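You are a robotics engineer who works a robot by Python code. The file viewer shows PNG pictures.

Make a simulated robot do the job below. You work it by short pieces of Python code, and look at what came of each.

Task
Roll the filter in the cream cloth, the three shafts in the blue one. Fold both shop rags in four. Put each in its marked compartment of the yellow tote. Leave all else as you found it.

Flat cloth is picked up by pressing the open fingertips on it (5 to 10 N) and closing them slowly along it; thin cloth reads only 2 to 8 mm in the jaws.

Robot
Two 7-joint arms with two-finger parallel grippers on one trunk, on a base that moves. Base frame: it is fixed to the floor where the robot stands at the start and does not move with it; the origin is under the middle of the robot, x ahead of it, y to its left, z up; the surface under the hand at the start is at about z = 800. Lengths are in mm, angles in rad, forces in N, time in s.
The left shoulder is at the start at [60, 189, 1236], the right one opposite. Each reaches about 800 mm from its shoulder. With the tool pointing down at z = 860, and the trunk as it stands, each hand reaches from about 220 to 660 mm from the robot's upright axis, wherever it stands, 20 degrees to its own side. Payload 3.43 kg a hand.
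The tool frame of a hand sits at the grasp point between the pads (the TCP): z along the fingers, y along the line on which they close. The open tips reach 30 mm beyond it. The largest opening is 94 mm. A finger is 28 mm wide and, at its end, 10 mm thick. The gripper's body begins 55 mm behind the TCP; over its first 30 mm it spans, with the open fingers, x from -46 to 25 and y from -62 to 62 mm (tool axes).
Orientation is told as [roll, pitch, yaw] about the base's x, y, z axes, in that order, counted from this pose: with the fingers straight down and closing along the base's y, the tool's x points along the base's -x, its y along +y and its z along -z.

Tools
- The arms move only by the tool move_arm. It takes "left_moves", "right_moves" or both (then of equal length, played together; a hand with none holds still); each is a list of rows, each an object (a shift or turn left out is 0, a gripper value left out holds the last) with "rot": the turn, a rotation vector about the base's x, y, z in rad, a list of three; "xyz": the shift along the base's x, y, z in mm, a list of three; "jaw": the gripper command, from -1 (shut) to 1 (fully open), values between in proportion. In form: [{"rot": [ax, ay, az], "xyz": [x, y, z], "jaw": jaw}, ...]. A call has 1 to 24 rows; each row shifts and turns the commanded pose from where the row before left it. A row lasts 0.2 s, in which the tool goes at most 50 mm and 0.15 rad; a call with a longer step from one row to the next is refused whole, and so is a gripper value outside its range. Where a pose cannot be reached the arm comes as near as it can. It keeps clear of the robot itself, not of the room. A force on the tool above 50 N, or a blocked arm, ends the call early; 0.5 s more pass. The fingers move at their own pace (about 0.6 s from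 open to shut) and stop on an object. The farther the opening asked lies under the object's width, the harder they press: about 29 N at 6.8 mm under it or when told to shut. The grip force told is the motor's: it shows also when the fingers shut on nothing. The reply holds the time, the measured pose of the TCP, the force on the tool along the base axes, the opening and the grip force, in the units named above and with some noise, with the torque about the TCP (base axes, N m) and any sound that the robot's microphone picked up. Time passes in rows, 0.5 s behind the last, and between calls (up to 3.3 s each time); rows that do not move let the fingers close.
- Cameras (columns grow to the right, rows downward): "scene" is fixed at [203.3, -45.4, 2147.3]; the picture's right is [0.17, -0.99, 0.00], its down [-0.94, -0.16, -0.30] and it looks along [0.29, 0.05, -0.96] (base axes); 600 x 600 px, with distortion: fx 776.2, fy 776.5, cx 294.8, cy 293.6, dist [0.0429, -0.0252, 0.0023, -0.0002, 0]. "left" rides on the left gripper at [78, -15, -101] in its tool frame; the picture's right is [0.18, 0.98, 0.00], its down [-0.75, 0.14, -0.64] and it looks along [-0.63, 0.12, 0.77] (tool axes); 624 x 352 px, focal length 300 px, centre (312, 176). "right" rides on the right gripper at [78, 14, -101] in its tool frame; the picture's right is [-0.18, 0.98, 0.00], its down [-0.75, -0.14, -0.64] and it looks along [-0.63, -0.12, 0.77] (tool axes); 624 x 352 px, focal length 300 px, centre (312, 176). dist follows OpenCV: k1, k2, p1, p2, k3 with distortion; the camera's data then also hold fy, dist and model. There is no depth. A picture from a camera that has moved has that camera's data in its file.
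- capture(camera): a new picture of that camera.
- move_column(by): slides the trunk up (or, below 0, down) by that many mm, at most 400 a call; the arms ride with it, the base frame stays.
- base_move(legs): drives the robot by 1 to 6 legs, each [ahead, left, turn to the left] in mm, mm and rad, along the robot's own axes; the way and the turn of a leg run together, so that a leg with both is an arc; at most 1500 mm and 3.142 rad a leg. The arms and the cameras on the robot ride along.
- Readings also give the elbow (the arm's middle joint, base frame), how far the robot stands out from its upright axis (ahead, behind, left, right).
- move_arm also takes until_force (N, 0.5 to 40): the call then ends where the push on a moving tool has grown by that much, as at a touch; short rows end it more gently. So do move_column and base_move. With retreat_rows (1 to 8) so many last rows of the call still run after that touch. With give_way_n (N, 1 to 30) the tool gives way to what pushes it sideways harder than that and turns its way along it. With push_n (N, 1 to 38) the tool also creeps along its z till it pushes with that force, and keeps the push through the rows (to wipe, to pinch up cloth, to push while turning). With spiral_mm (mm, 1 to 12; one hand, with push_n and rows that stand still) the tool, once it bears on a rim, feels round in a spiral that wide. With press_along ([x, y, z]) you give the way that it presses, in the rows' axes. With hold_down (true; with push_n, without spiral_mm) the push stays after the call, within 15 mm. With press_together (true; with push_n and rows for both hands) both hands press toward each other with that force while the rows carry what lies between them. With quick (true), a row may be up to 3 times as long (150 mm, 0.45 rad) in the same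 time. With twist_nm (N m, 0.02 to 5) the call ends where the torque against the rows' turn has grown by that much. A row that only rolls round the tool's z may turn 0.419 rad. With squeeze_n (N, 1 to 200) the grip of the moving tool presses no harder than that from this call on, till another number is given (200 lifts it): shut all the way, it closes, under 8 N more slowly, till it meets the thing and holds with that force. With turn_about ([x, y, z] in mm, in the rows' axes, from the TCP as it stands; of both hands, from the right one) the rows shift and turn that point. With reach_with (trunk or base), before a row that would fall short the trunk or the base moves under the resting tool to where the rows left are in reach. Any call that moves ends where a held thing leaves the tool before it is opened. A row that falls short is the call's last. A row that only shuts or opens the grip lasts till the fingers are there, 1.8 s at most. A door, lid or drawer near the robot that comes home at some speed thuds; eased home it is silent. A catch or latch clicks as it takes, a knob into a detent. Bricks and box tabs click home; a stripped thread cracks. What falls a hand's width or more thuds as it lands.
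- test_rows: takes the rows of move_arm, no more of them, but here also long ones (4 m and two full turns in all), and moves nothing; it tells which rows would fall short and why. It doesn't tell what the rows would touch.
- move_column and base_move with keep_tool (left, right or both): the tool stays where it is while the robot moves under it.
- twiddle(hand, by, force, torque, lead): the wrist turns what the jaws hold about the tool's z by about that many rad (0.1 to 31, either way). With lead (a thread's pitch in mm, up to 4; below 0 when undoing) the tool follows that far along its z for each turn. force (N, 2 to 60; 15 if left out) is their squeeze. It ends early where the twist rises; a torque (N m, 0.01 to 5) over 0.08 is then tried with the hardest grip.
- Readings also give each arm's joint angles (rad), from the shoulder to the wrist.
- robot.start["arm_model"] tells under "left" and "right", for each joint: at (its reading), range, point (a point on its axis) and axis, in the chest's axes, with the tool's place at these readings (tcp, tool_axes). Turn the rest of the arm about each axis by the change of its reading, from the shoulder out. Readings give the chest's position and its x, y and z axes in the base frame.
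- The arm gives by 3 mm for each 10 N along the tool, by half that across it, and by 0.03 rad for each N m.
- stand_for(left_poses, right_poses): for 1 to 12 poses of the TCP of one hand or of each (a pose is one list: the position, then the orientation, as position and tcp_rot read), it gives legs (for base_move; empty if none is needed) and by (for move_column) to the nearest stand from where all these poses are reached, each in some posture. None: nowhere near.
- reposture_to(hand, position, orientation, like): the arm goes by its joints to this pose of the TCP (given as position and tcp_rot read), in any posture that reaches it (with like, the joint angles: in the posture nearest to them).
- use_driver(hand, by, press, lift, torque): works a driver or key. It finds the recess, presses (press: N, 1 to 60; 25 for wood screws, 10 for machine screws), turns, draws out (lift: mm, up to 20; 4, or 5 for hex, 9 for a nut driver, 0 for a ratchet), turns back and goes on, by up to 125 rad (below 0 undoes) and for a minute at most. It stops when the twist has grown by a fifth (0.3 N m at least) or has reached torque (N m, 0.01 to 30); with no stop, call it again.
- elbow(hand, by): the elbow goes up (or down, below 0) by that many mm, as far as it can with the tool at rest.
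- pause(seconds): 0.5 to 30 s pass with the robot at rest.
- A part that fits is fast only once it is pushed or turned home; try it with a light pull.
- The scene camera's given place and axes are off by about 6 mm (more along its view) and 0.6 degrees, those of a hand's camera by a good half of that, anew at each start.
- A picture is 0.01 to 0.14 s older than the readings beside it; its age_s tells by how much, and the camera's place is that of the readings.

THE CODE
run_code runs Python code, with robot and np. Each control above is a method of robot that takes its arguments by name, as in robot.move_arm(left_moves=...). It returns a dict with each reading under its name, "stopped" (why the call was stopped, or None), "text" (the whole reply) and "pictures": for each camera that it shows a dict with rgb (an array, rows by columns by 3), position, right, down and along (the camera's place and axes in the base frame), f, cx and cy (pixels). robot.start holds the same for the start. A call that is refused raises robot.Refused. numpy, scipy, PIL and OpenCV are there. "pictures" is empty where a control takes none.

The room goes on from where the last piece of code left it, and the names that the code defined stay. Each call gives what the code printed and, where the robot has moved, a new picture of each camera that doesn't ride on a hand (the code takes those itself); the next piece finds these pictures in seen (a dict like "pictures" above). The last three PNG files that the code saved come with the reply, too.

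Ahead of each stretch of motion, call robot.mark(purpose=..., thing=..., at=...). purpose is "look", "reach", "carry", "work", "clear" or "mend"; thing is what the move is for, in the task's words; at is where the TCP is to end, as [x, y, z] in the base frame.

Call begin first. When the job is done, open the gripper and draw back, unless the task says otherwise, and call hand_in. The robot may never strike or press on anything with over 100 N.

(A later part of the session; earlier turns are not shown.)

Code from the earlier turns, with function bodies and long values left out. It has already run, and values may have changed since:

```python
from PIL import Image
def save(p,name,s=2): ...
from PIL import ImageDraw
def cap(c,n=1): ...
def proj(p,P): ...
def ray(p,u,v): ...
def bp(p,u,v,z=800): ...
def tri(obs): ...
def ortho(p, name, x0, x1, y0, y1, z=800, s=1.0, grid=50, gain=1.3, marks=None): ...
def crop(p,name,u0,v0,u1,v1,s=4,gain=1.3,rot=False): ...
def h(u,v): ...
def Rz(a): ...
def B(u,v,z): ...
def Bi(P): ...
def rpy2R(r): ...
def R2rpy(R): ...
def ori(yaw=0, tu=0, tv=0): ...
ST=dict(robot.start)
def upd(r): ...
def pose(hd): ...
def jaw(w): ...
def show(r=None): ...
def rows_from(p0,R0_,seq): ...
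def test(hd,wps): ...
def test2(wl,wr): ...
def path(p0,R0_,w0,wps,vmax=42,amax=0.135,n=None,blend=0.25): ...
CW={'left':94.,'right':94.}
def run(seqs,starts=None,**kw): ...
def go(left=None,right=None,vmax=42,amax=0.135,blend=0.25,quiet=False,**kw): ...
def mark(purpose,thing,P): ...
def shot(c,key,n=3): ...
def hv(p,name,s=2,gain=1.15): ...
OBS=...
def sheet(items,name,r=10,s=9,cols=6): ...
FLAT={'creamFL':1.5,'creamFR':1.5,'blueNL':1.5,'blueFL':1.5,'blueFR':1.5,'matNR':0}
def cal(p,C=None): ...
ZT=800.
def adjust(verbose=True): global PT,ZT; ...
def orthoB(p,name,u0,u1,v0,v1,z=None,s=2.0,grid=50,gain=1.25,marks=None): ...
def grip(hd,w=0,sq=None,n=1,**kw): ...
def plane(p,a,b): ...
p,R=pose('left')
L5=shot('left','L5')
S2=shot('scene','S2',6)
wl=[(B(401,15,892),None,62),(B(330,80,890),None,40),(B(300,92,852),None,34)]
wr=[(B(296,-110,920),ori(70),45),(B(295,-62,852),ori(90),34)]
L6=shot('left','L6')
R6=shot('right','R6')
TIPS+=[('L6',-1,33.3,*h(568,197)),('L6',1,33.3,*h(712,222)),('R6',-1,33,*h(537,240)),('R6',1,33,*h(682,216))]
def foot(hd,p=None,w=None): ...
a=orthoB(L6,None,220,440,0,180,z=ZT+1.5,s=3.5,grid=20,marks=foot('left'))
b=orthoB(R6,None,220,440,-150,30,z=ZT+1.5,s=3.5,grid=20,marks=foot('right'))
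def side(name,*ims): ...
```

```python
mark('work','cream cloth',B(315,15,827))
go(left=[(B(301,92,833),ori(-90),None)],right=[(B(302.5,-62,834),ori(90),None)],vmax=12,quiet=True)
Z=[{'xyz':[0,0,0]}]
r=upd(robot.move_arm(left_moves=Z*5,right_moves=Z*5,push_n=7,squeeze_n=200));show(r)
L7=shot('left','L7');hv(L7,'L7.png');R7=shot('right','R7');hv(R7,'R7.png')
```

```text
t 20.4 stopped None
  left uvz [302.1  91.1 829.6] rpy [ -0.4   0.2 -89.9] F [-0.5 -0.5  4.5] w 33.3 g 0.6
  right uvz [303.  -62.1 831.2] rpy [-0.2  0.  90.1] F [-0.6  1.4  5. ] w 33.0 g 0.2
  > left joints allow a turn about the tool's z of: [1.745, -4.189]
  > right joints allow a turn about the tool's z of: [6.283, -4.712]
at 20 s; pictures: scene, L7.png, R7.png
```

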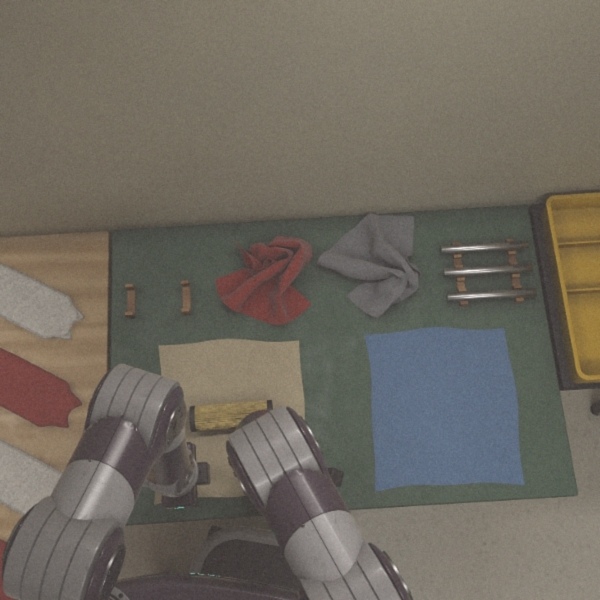

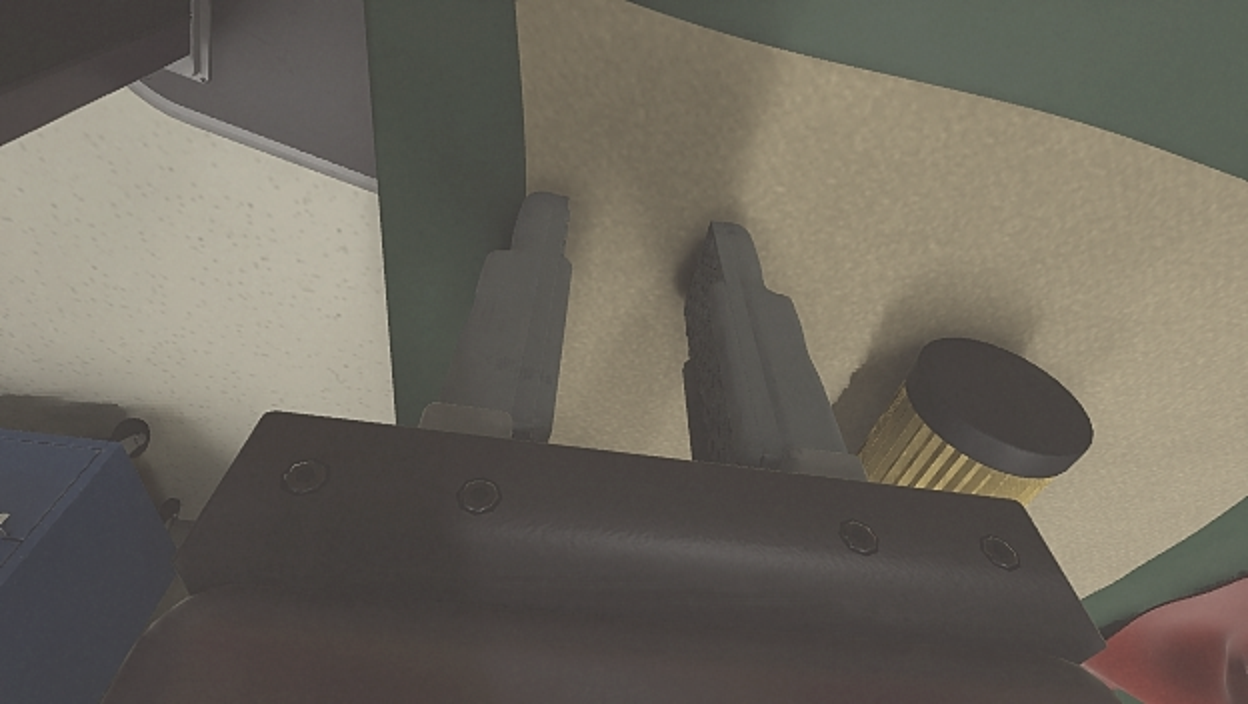

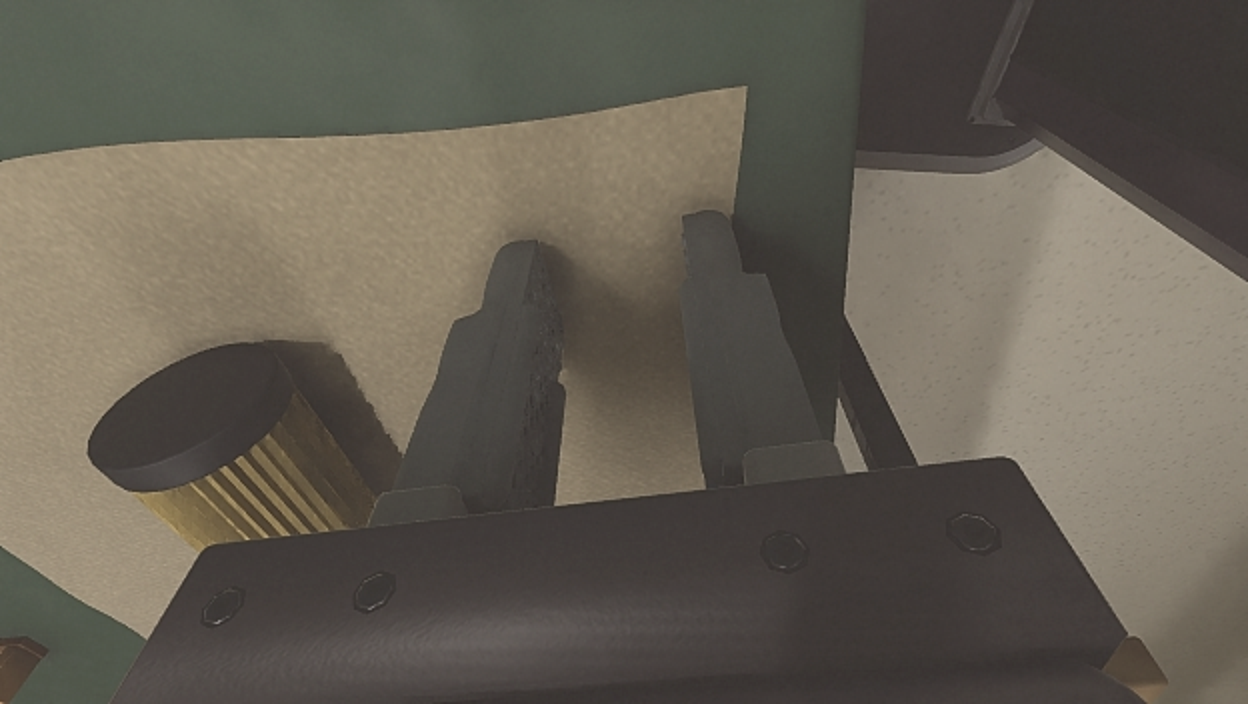

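```python
def pinch(hands,w0,dirs,push=7,step=4.5,shift=0.5,tail=2):
    n=int(np.ceil(w0/step));mv={}
    for hd in hands:
        d=np.asarray(dirs[hd],float)*(w0-3)*shift/n
        mv[hd+'_moves']=[{'xyz':[float(a) for a in d],'jaw':jaw(w0*(1-(i+1)/n))} for i in range(n)]+[{'xyz':[0,0,0]}]*tail
        CW[hd]=0
    r=upd(robot.move_arm(**mv,push_n=push));show(r);return r
U=B(1,0,0);V=B(0,1,0);UP=np.array([0,0,1.])
pinch(['left','right'],33,{'left':U,'right':U})
L8=shot('left','L8');hv(L8,'L8.png');R8=shot('right','R8');hv(R8,'R8.png')
```

```text
t 22.7 stopped None
  left uvz [316.8  90.8 829.6] rpy [ -0.1   0.1 -90.1] F [-0.3 -0.9  2.6] w 1.8 g 11.4
  right uvz [317.3 -61.9 831.3] rpy [-0.1  0.  90.1] F [-1.2  0.3  7.6] w 2.1 g 8.3
  > left joints allow a turn about the tool's z of: [1.745, -4.189]
  > right joints allow a turn about the tool's z of: [6.283, -4.712]
at 23 s; pictures: scene, L8.png, R8.png
```

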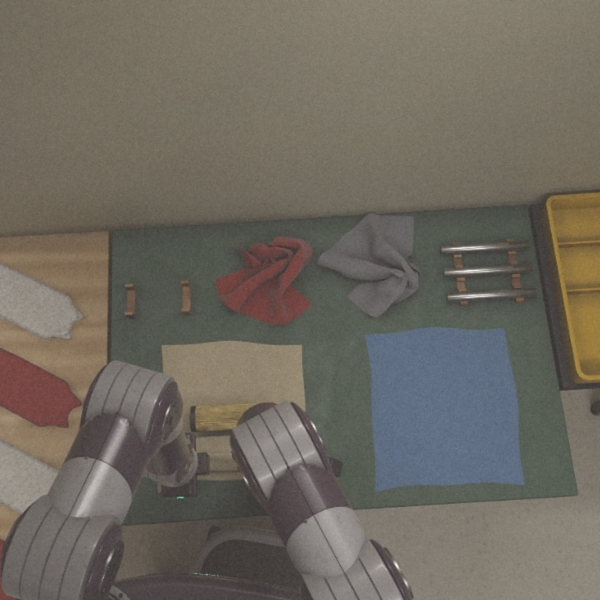

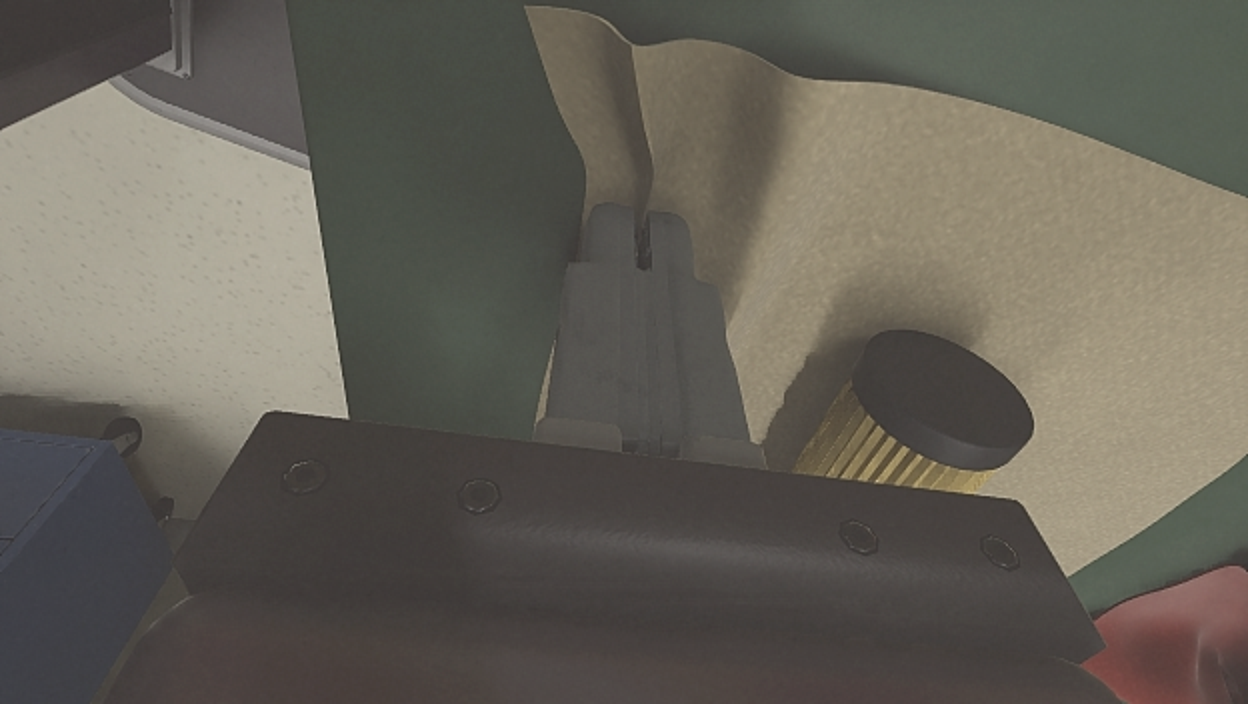

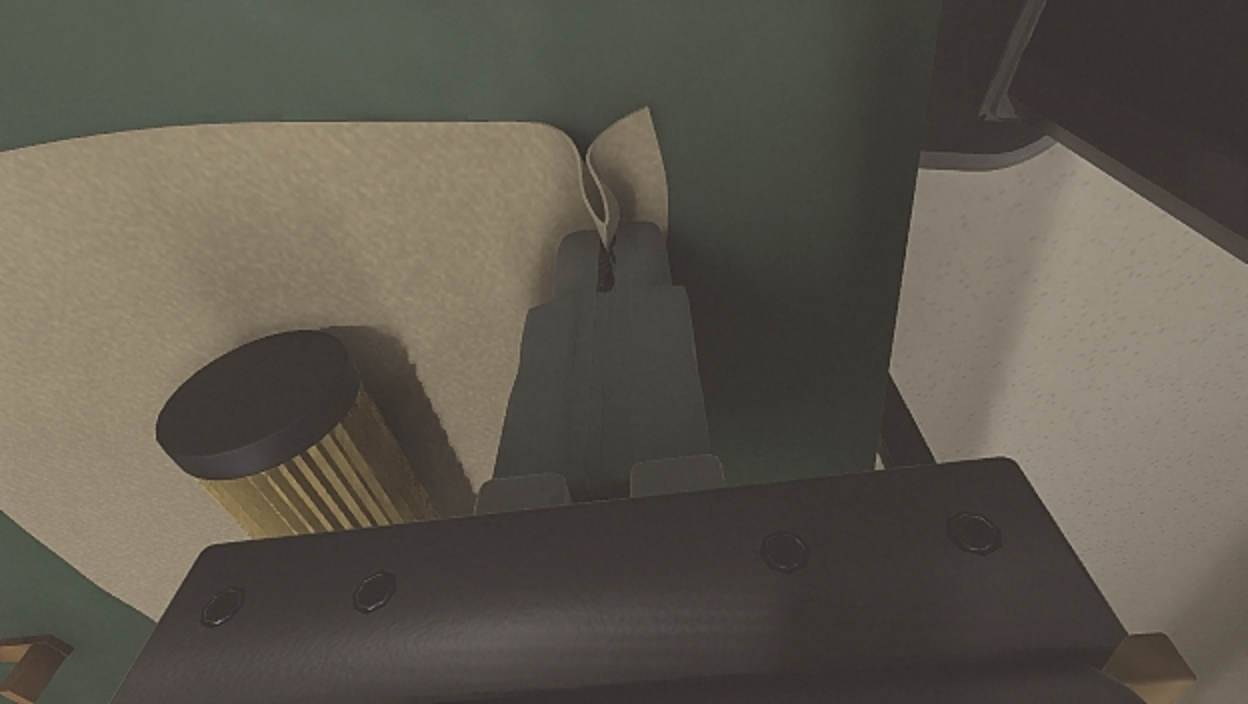

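```python
def capcen(p,u,v,z): return Bi(bp(cal(p),*h(u,v),z)).round(1)
print(capcen(L8,950,383,822),capcen(R8,250,383,822))
def tipw(u,v,z,R): return B(u,v,z)-R[:,2]*30
def arc(uf,l,v,yaw,ths,tus,dz=0,R=24.,zc=823.):
    out=[]
    for th,tu in zip(ths,tus):
        t=np.radians(th);rem=l-R*t
        Q=ori(yaw,tu);out.append((tipw(uf-R*np.sin(t)-rem*np.cos(t),v,zc+dz-R*np.cos(t)+rem*np.sin(t),Q),Q,None))
    return out
mark('work','cream cloth',B(375,15,895))
wl=arc(399,86,91,-90,[15,35,60],[0,-2,-6]);wr=arc(407,86,-62,90,[15,35,60],[0,-2,-6],dz=1.5)
print([Bi(w[0]).round() for w in wl])
go(left=wl,right=wr,vmax=13)
L9=shot('left','L9');hv(L9,'L9.png');R9=shot('right','R9');hv(R9,'R9.png')
```

```text
[397.9  83.9 822. ] [407.1 -60.  822. ]
[array([316.,  91., 850.]), array([328.,  91., 874.]), array([351.,  91., 894.])]
t 25.1 stopped None
  left uvz [351.1  91.6 891.3] rpy [ -6.    0.1 -90.2] F [ 0.2 -0.1  0. ] w 1.8 g 12.3
  right uvz [359.2 -61.7 893. ] rpy [ 6.1  0.  89.9] F [0.3 0.  0.3] w 2.1 g 8.5
  > left joints allow a turn about the tool's z of: [4.538, -3.84]
  > right joints allow a turn about the tool's z of: [4.189, -1.571]
at 25 s; pictures: scene, L9.png, R9.png
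```

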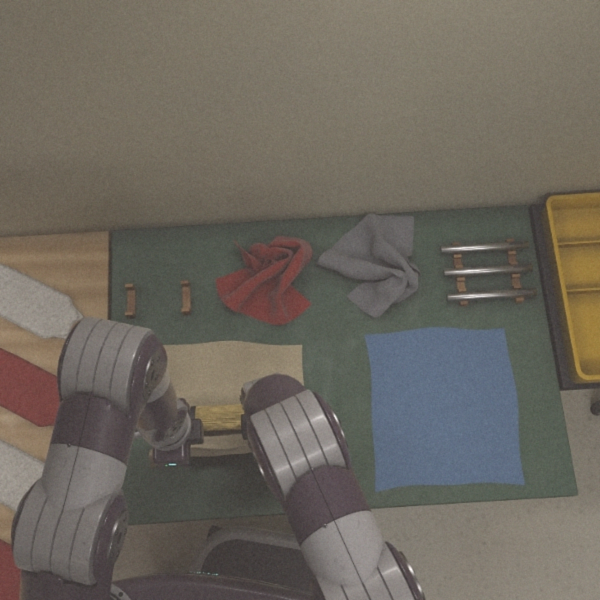

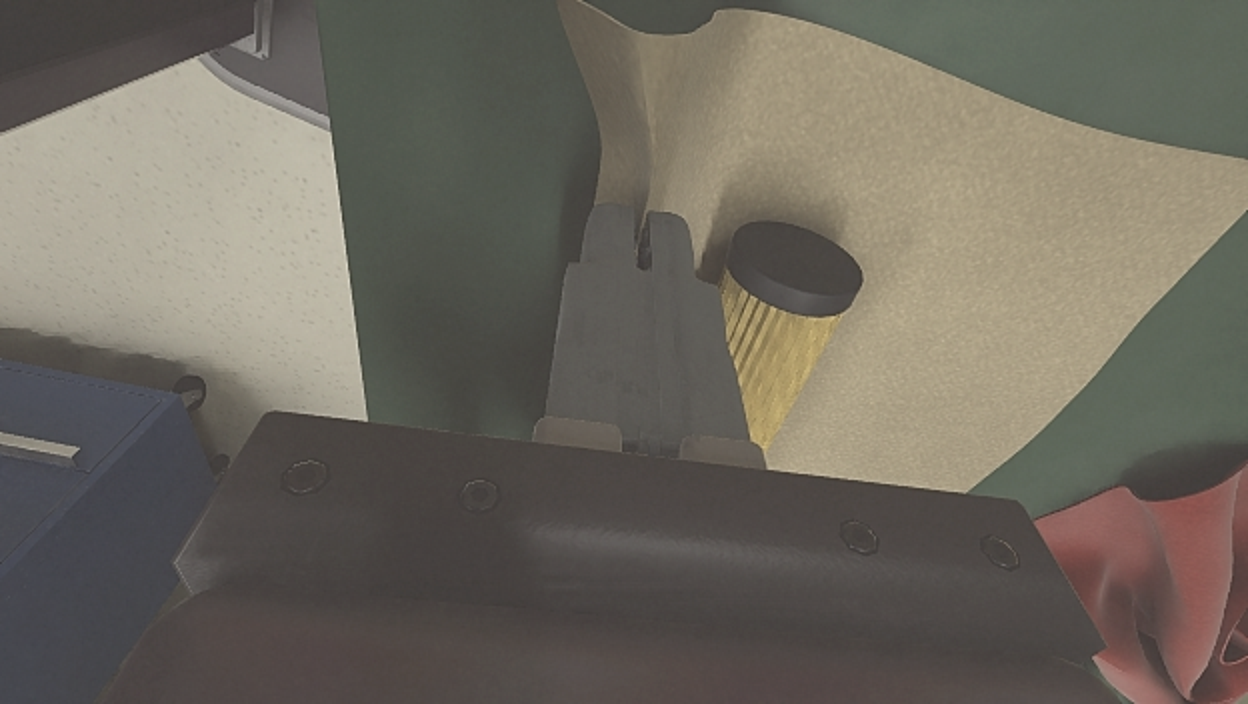

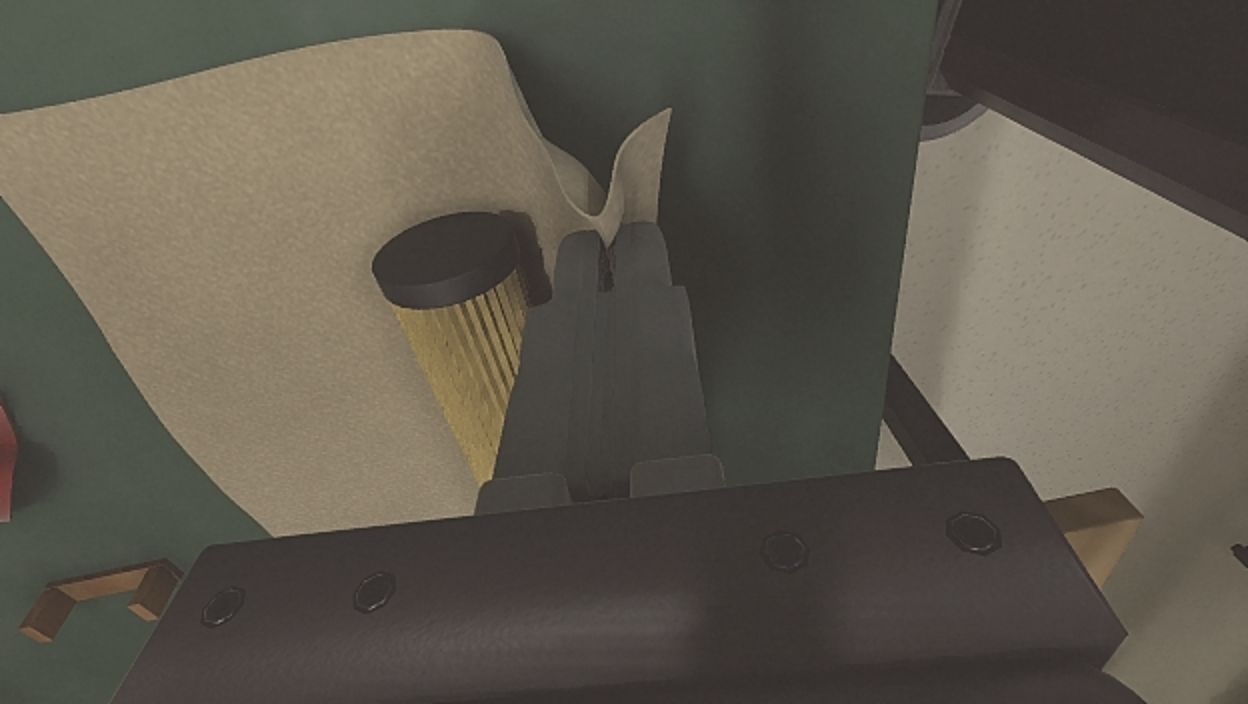

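```python
print(capcen(L9,796,258,822),capcen(R9,445,249,822))
def tw(u,v,z,yaw,tu=0,w=None,tv=0):
    Q=ori(yaw,tu,tv);return (tipw(u,v,z,Q),Q,w)
wl=[tw(377,91,876,-90,-12),tw(408,91,872,-90,-20),tw(432,91,858,-90,-25),tw(439,91,848,-90,-25)]
wr=[tw(384,-62,873,90,-12),tw(411,-62,867,90,-20),tw(433,-62,856,90,-25),tw(439,-62,848,90,-25)]
print(test2([w[:2] for w in wl],[w[:2] for w in wr]))
mark('work','cream cloth',(wl[-1][0]+wr[-1][0])/2)
go(left=wl,right=wr,vmax=11)
print(ST['left_joint angles'],ST['right_joint angles'])
L10=shot('left','L10');hv(L10,'L10.png');R10=shot('right','R10');hv(R10,'R10.png')
```

```text
[399.7  80.9 822. ] [407.1 -59.  822. ]
left hand would fall short: row 1, 2, 3 (row 1: joint 5 at its end (1 is at the shoulder); short by 6.0 mm and 0.017 rad; another posture of the arm reaches the last pose; with reach_with the robot looks for a place from which the rows are in reach)
right hand would fall short: row 3 (row 3: joint 6 at its end (1 is at the shoulder); short by 23.0 mm and 0.07 rad; no clear posture reaches the last pose from here; it does with the base 100.0 mm ahead and 0.0 to the left; it does with the tool turned by [0.052, -0.262, 0.0] rad about the base axes; with reach_with the robot looks for a place from which the rows are in reach)
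t 28.0 stopped None
  left uvz [377.6  90.8 901.8] rpy [-11.2  -0.4 -89.8] F [ 0.1 -0.2  0.3] w 1.8 g 12.0
  right uvz [389.8 -62.1 900.6] rpy [11.9 -0.1 90. ] F [ 0.8  0.1 -0.1] w 2.1 g 8.4
  > left hand out of reach, approached as far as the arm can: row 4 (row 4: joint 5 at its end (1 is at the shoulder); short by 6.0 mm and 0.017 rad)
  > left joints allow a turn about the tool's z of: [4.538, -1.396]
  > right joints allow a turn about the tool's z of: [4.363, -1.571]
[-0.009, 0.948, 0.133, 2.053, -2.873, -0.201, 1.546] [-0.548, 1.002, 0.276, 1.45, 0.113, 0.613, -1.354]
at 28 s; pictures: scene, L10.png, R10.png
```

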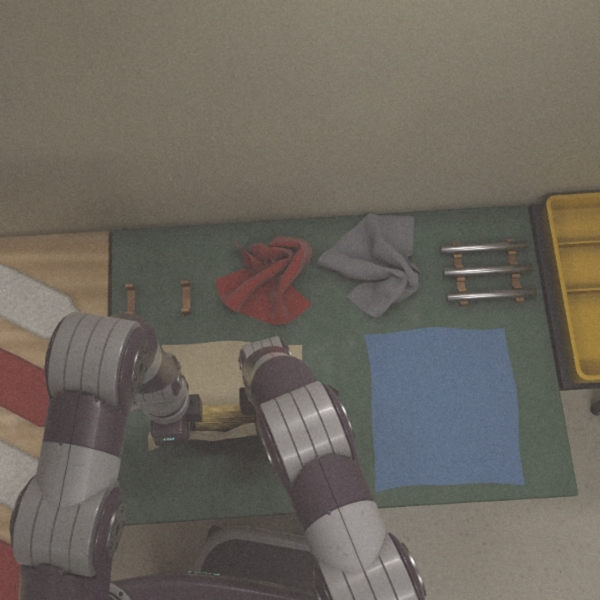

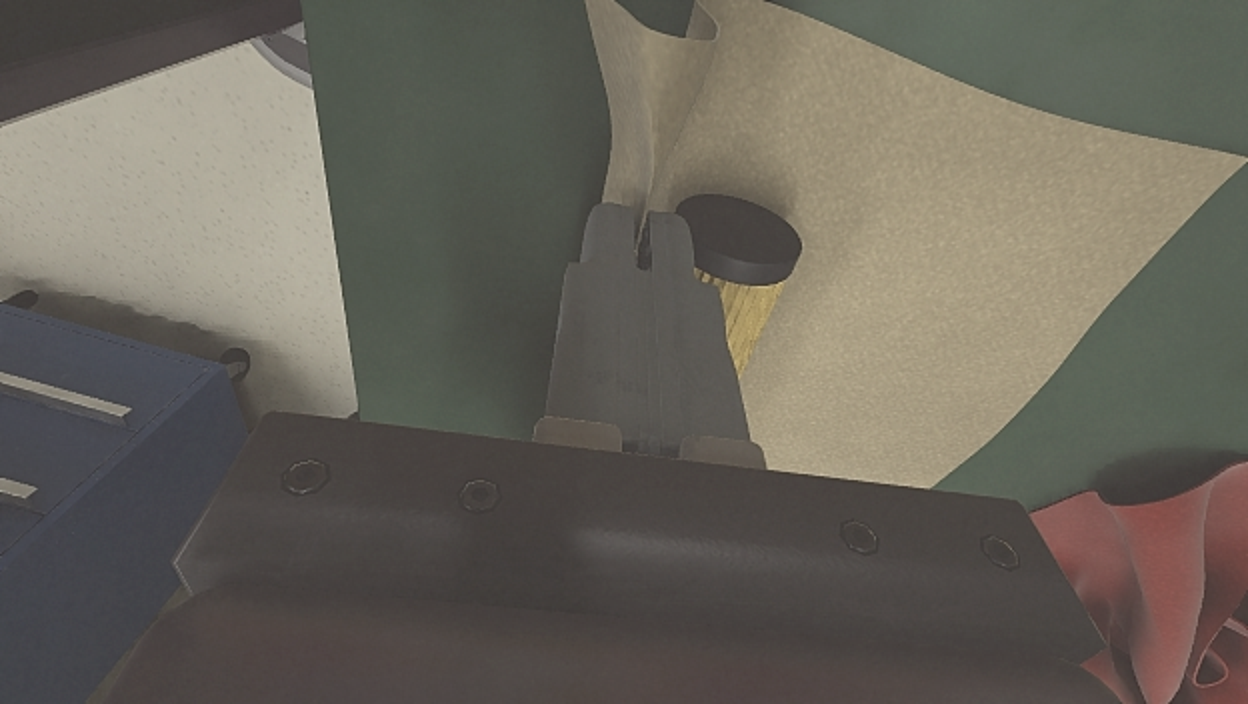

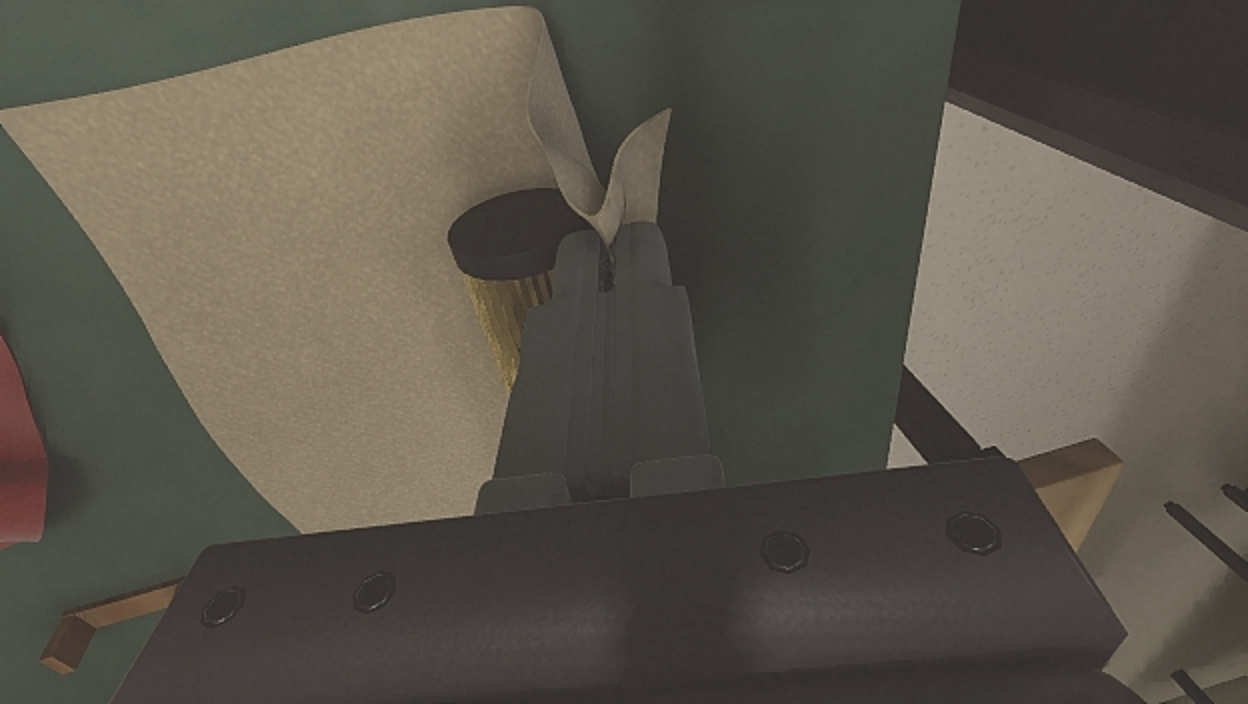

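```python
def plan(left=None,right=None,vmax=42,amax=0.135,blend=0.25):
    W={k:v for k,v in(('left',left),('right',right)) if v}
    n=max(len(path(*pose(hd),CW[hd],w,vmax,amax)) for hd,w in W.items())
    seqs={}
    for hd,w in W.items():
        s=path(*pose(hd),CW[hd],w,vmax,amax,n=n,blend=blend)
        if all(x[2] is None for x in w): s=[(q,Q,None) for q,Q,_ in s]
        seqs[hd]=s
    return seqs
def tseq(seqs):
    n=max(len(s) for s in seqs.values());idx=np.unique(np.linspace(0,n-1,min(n,24)).round().astype(int)) if n>1 else [0]
    return robot.test_rows(**{hd+'_moves':rows_from(*pose(hd),[s[min(i,len(s)-1)] for i in idx]) for hd,s in seqs.items()})['text']
def go(left=None,right=None,vmax=42,amax=0.135,blend=0.25,quiet=False,check=True,**kw):
    seqs=plan(left,right,vmax,amax,blend)
    if check:
        t=tseq(seqs)
        if 'every row is in reach' not in t: raise RuntimeError('NOT MOVED: '+t)
    r=run(seqs,**kw)
    if not quiet or r['stopped'] or 'out of reach' in r['text']: show(r)
    if 'out of reach' in r['text']: raise RuntimeError('fell short')
    return r
for tu,tv in[(0,0),(-5,0),(-10,0),(-10,-5),(-15,-5),(-15,-10),(-10,8),(0,5)]:
    wl=[tw(408,91,872,-90,(tu-11)/2,tv=tv*.7),tw(432,91,858,-90,tu,tv=tv),tw(439,91,848,-90,tu,tv=tv)]
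    print(tu,tv,tseq(plan(left=wl,vmax=11))[:200])
for tu in(-12,-15,-18):
    wr=[tw(411,-62,867,90,tu),tw(433,-62,856,90,tu),tw(439,-62,848,90,tu)]
    print(tu,tseq(plan(right=wr,vmax=11))[:200])
```

```text
0 0 left hand would fall short: row 2, 4 (row 2: joint 5 at its end (1 is at the shoulder); short by 7.0 mm and 0.017 rad; another posture of the arm reaches the last pose; with reach_with the robot looks
-5 0 left hand would fall short: row 2, 3, 4, 8 (row 2: joint 5 at its end (1 is at the shoulder); short by 11.0 mm and 0.017 rad; another posture of the arm reaches the last pose; with reach_with the robo
-10 0 left hand would fall short: row 2, 3, 4, 5, 6, 8 (row 2: joint 5 at its end (1 is at the shoulder); short by 13.0 mm and 0.0 rad; another posture of the arm reaches the last pose; with reach_with the 
-10 -5 every row is in reach
-15 -5 left hand would fall short: row 9 (row 9: joint 5 at its end (1 is at the shoulder); short by 6.0 mm and 0.0 rad; another posture of the arm reaches the last pose; with reach_with the robot looks for 
-15 -10 every row is in reach
-10 8 left hand would fall short: row 1, 2, 3, 4, 5, 6, 7 (row 1: joint 5 at its end (1 is at the shoulder); short by 5.0 mm and 0.017 rad; another posture of the arm reaches the last pose; with reach_with 
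0 5 left hand would fall short: row 1, 2, 3, 4, 5, 6 (row 1: joint 5 at its end (1 is at the shoulder); short by 4.0 mm and 0.017 rad; another posture of the arm reaches the last pose; with reach_with the
-12 every row is in reach
-15 every row is in reach
-18 every row is in reach
at 28 s; pictures: scene
```

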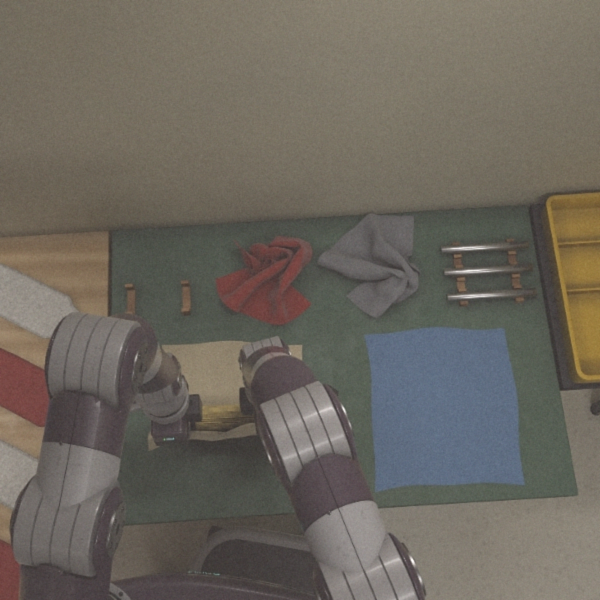

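```python
wl=[tw(408,91,872,-90,-11,tv=-5),tw(432,91,859,-90,-12,tv=-7),tw(440,91,849,-90,-12,tv=-8)]
wr=[tw(411,-62,867,90,-14),tw(433,-62,857,90,-15),tw(440,-62,849,90,-15)]
go(left=wl,right=wr,vmax=11)
print(ST['left_joint angles'],ST['right_joint angles'])
L10=shot('left','L10');hv(L10,'L10.png');R10=shot('right','R10');hv(R10,'R10.png')
```

```text
t 30.3 stopped None
  left uvz [446.5  95.2 878.1] rpy [-11.8  -7.8 -88.3] F [-0.6 -0.2  0.6] w 1.8 g 12.0
  right uvz [448.3 -61.7 878.1] rpy [14.7  0.1 90. ] F [ 0.6  0.1 -0.1] w 2.1 g 8.7
  > left joints allow a turn about the tool's z of: [4.363, -1.571]
  > right joints allow a turn about the tool's z of: [4.363, -1.571]
[0.113, 1.103, 0.079, 1.777, -2.712, -0.4, 1.293] [-0.508, 1.274, 0.134, 1.1, 0.087, 0.88, -1.36]
at 30 s; pictures: scene, L10.png, R10.png
```

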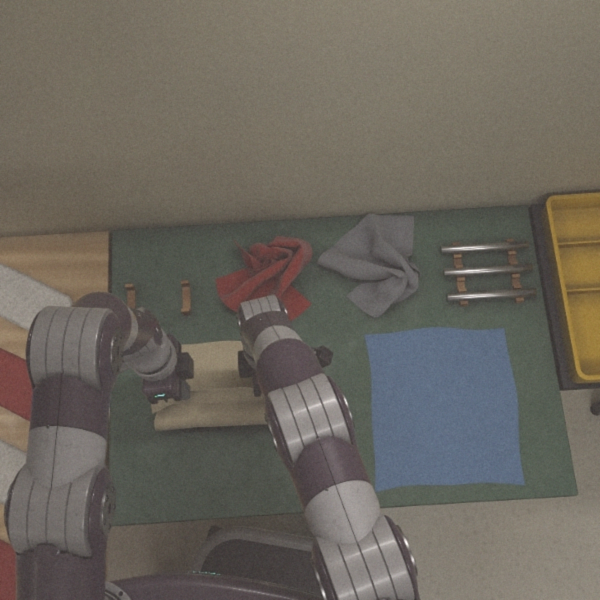

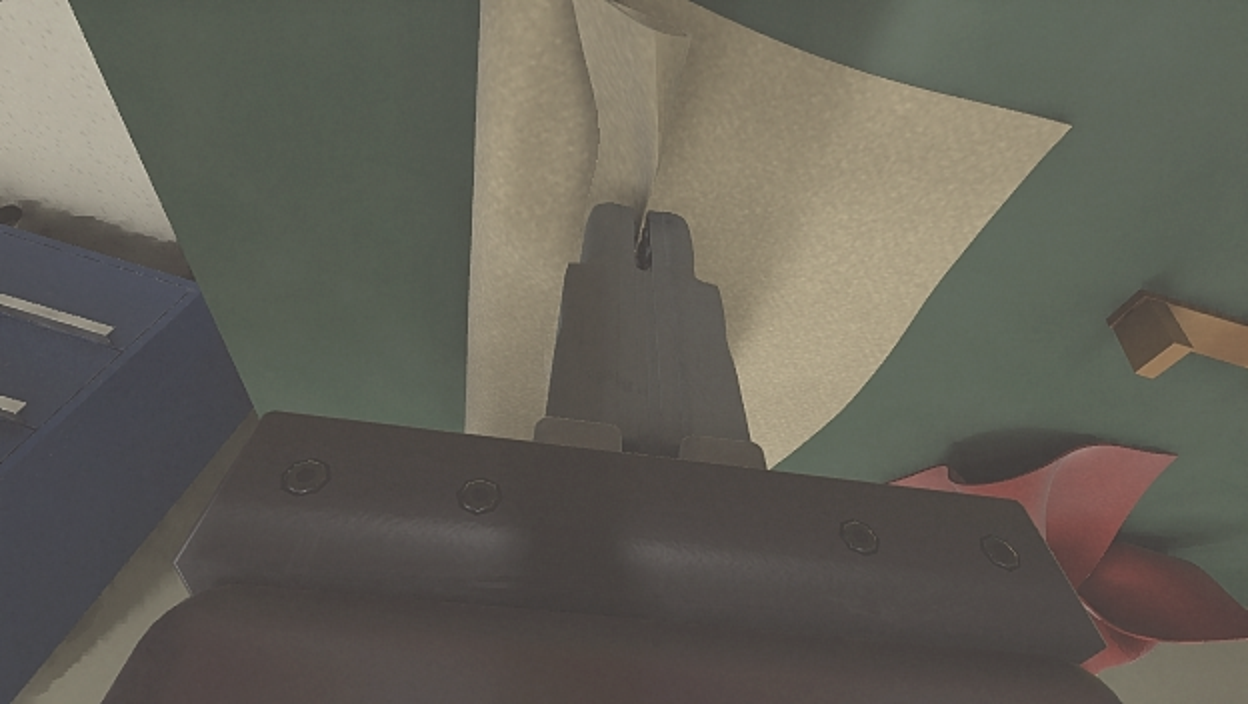

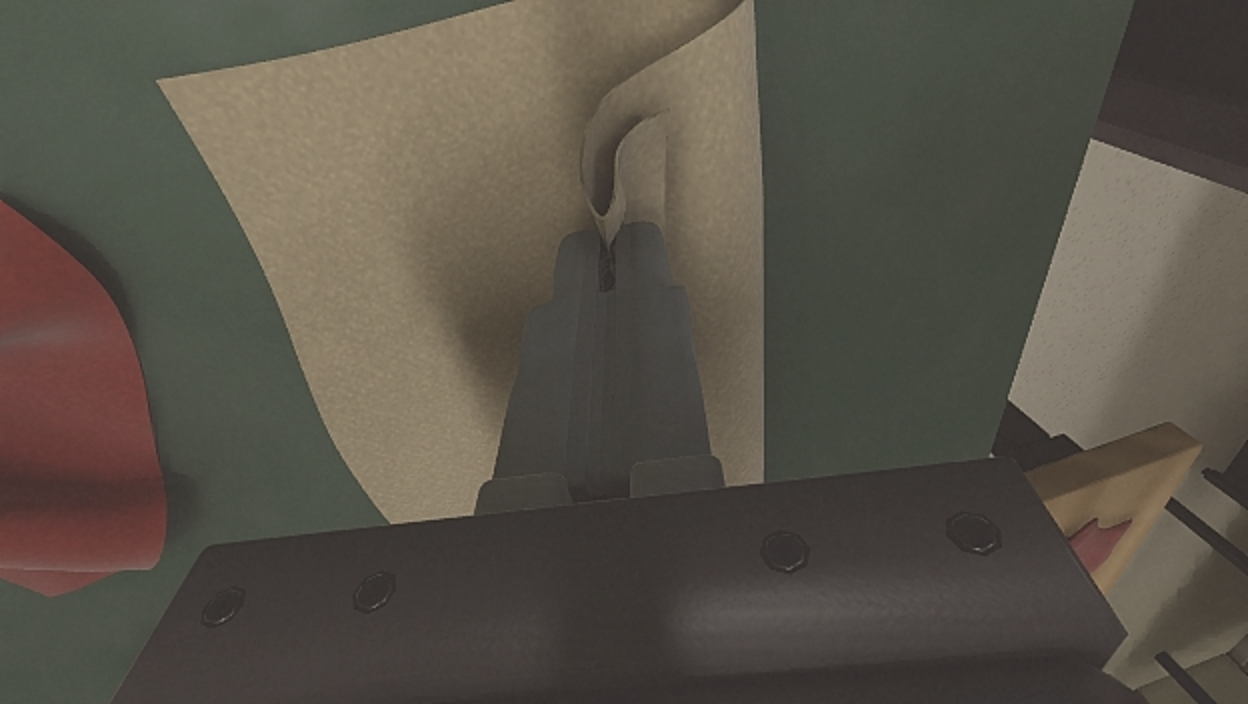

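```python
def cyl_u(p,u,v,R,zc,sideS):
    # u of a cylinder (axis along v at height zc, radius R) tangent to the pixel's ray; sideS=+1: cylinder lies on +u side
    q=cal(p);c=Bi(q['position']);d=Bi(ray(q,*h(u,v)));d2=np.array([d[0],d[2]]);d2/=np.linalg.norm(d2)
    t=(zc-c[2])/d2[1];return round(c[0]+t*d2[0]+sideS*R/abs(d2[1]),1), round(c[1]+(zc-c[2])/d[2]*d[1],0)
print(cyl_u(L10,467,400,24,823,1),cyl_u(L10,478,100,24,823,1),cyl_u(R10,763,400,24,824,1),cyl_u(R10,757,80,24,824,1))
print(capcen(L10,1072,126,800),capcen(R10,157,80,801))
S4=shot('scene','S4',6);orthoB(S4,'o.png',300,600,-200,200,z=823,s=3,grid=25)
```

```text
(np.float64(411.2), np.float64(-30.0)) (np.float64(415.2), np.float64(106.0)) (np.float64(420.8), np.float64(22.0)) (np.float64(418.4), np.float64(-91.0))
[536.9 132.8 800. ] [ 532.1 -119.5  801. ]
at 30 s; pictures: o.png
```

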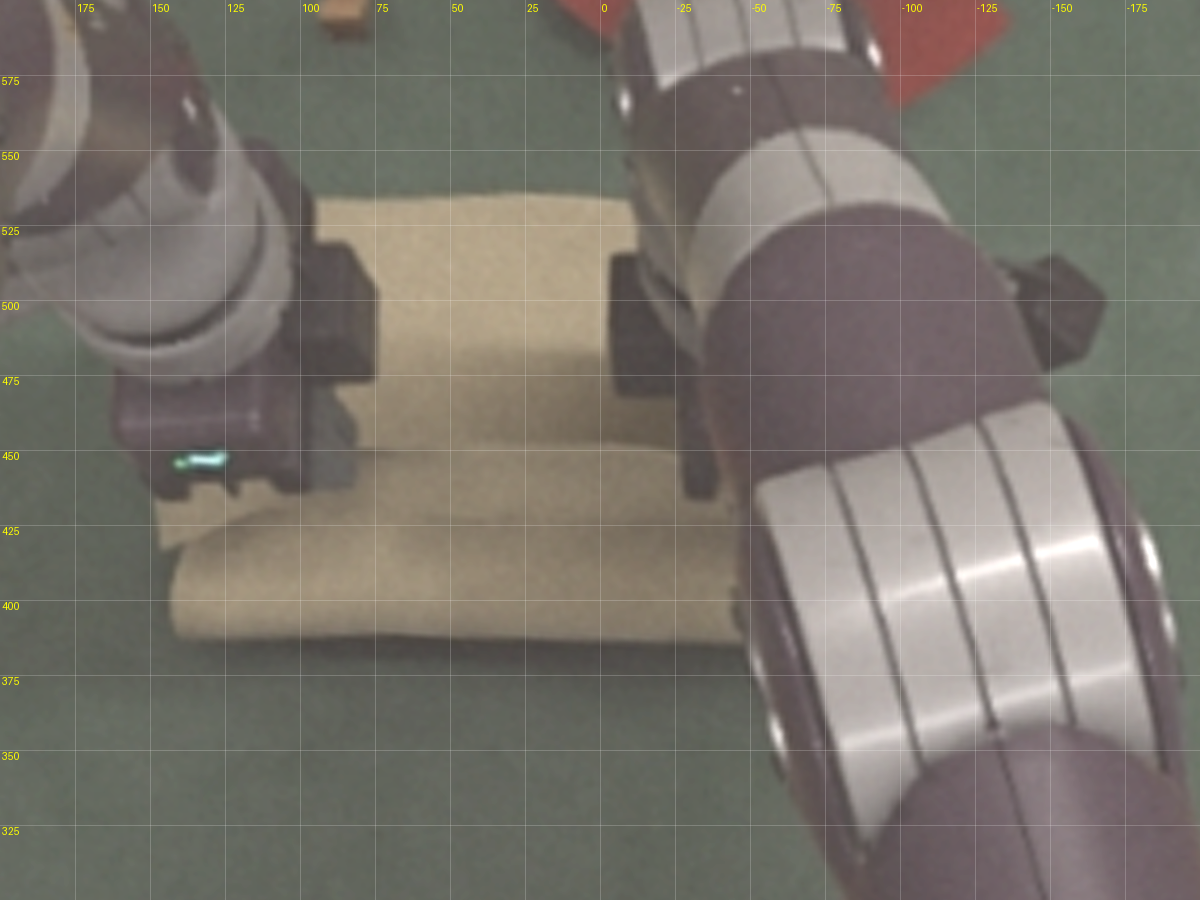

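```python
CW['left']=2;CW['right']=2
wl=[tw(446,91,848,-90,-12,16,tv=-8),tw(456,91,848,-90,-12,30,tv=-8),tw(476,95,862,-90,-10,34,tv=-9),tw(470,120,905,-90,-6,34,tv=-10)]
wr=[tw(446,-62,848,90,-15,16),tw(456,-62,848,90,-14,30),tw(476,-62,862,90,-10,36),tw(465,-58,905,80,-4,50)]
mark('clear','cream cloth',wr[-1][0])
go(left=wl,right=wr,vmax=11)
L11=shot('left','L11');hv(L11,'L11.png');R11=shot('right','R11');hv(R11,'R11.png')
S5=shot('scene','S5',6);orthoB(S5,'o.png',300,600,-200,200,z=823,s=3,grid=25)
```

```text
t 33.5 stopped None
  left uvz [472.5 125.4 934.3] rpy [ -6.6  -9.8 -89.1] F [-0.5 -0.3  0.5] w 33.0 g 0.1
  right uvz [467.2 -57.7 934.6] rpy [ 4.1  0.9 80.1] F [0.3 0.1 0.1] w 51.2 g 0.1
  > left joints allow a turn about the tool's z of: [4.189, -1.745]
  > right joints allow a turn about the tool's z of: [4.014, -1.745]
at 34 s; pictures: scene, L11.png, R11.png, o.png
```

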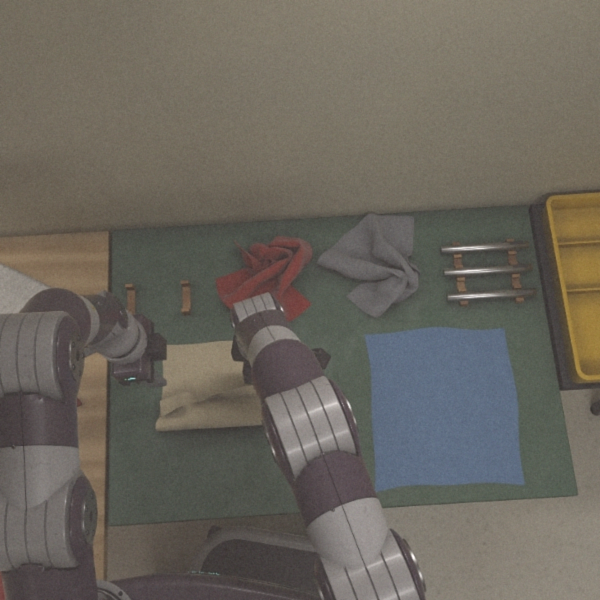

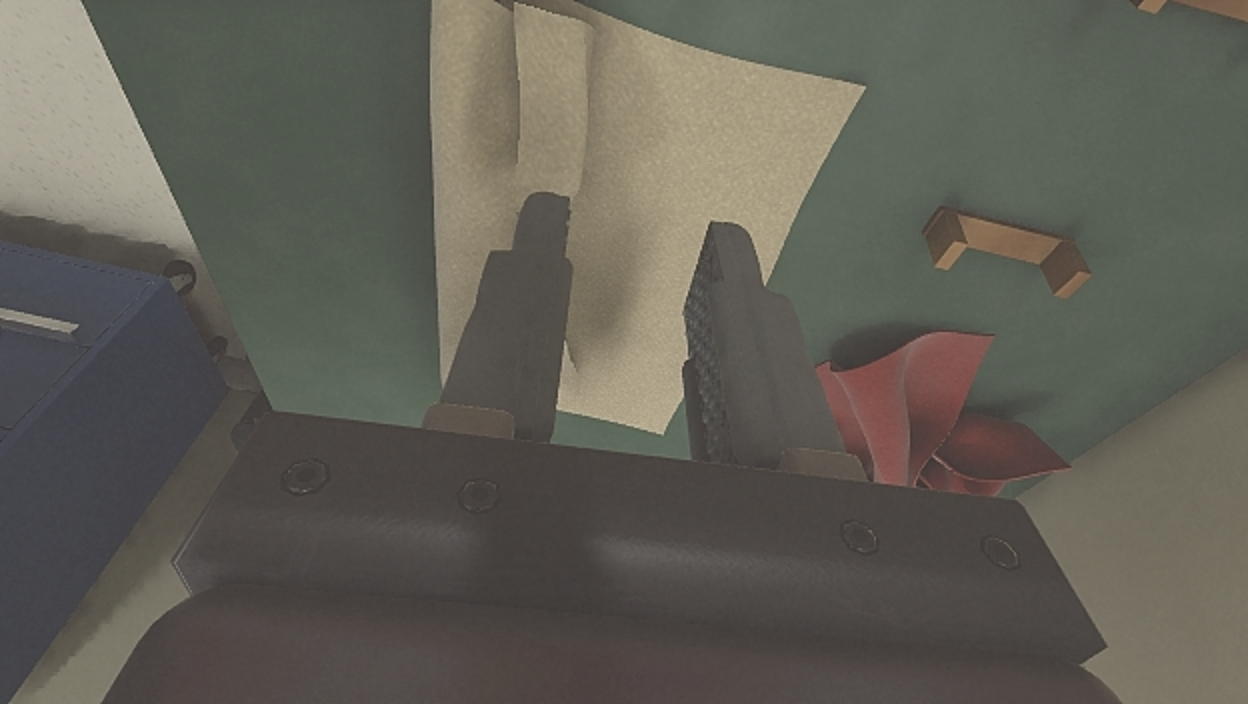

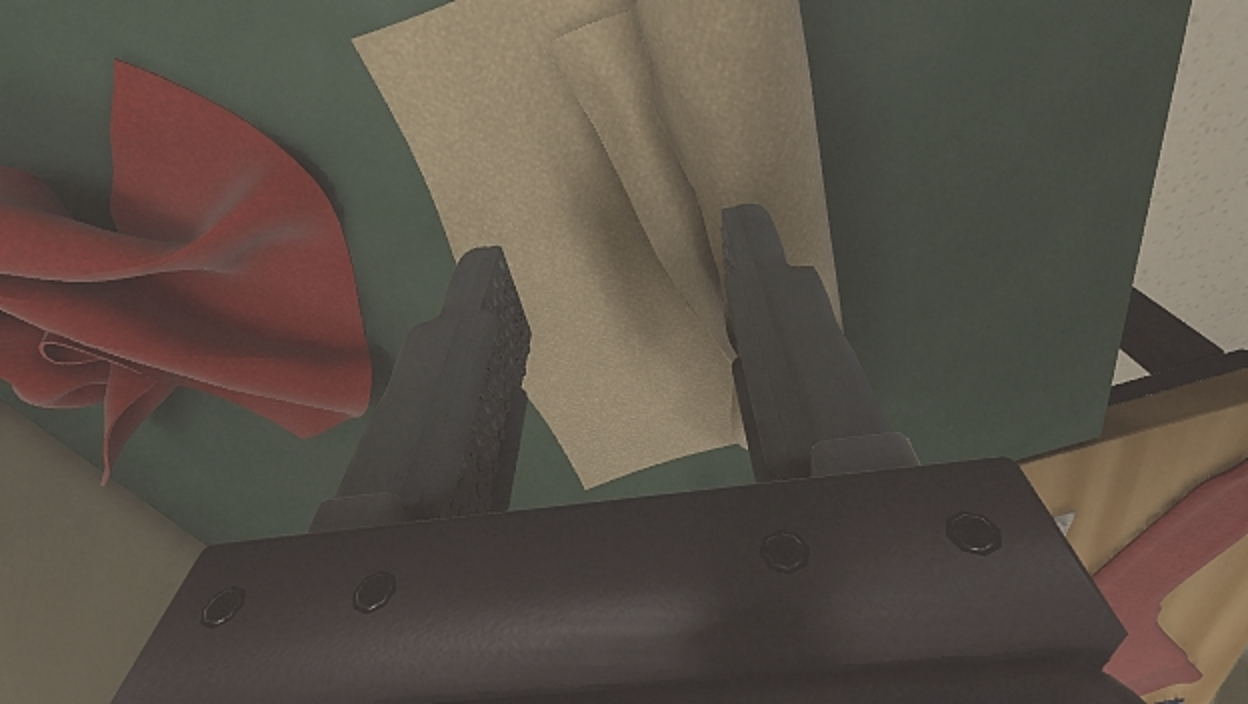

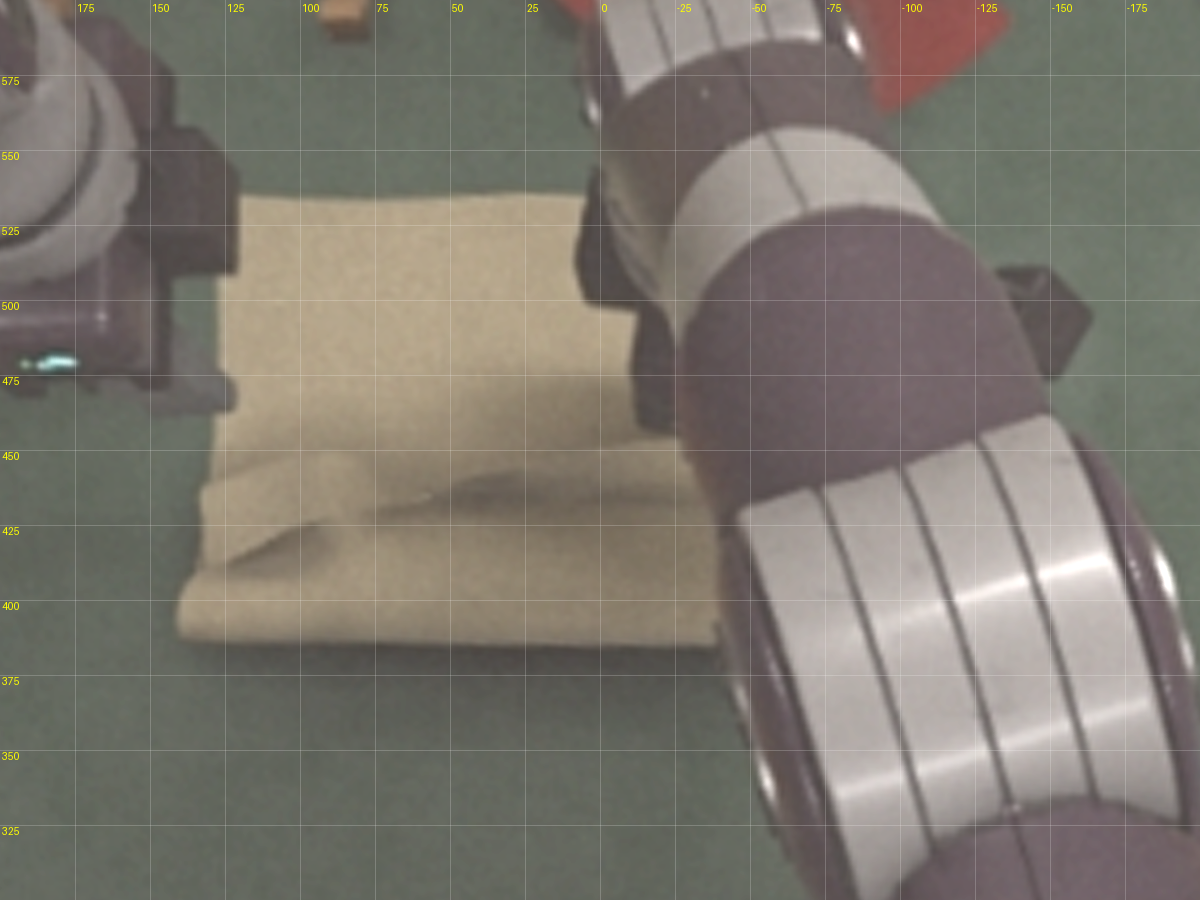

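```python
def zoom(p,u0,v0,u1,v1,s=5,lo=None):
    im=p['rgb'][v0:v1,u0:u1].astype(float)
    a,b=np.percentile(im,2),np.percentile(im,99.5)
    if lo is not None: a=lo
    im=np.clip((im-a)/(b-a)*235+10,0,255).astype(np.uint8)
    I=Image.fromarray(im).resize(((u1-u0)*s,(v1-v0)*s),Image.BICUBIC);D=ImageDraw.Draw(I)
    st=10 if s>=5 else 20
    for u in range((u0//st+1)*st,u1,st): D.line([((u-u0+.5)*s,0),((u-u0+.5)*s,6)],fill=(255,255,0));D.text(((u-u0)*s-5,7),str(u),fill=(255,255,0))
    for v in range((v0//st+1)*st,v1,st): D.line([(0,(v-v0+.5)*s),(6,(v-v0+.5)*s)],fill=(255,255,0));D.text((8,(v-v0)*s-3),str(v),fill=(255,255,0))
    return I
L11=shot('left','L11',8);R11=shot('right','R11',8)
side('z.png',zoom(L11,205,0,345,225,4,60),zoom(R11,255,0,430,235,4,60))
zoom(S5,145,370,275,440,10,60).save('z2.png')
```

```text
at 34 s; pictures: z.png, z2.png
```

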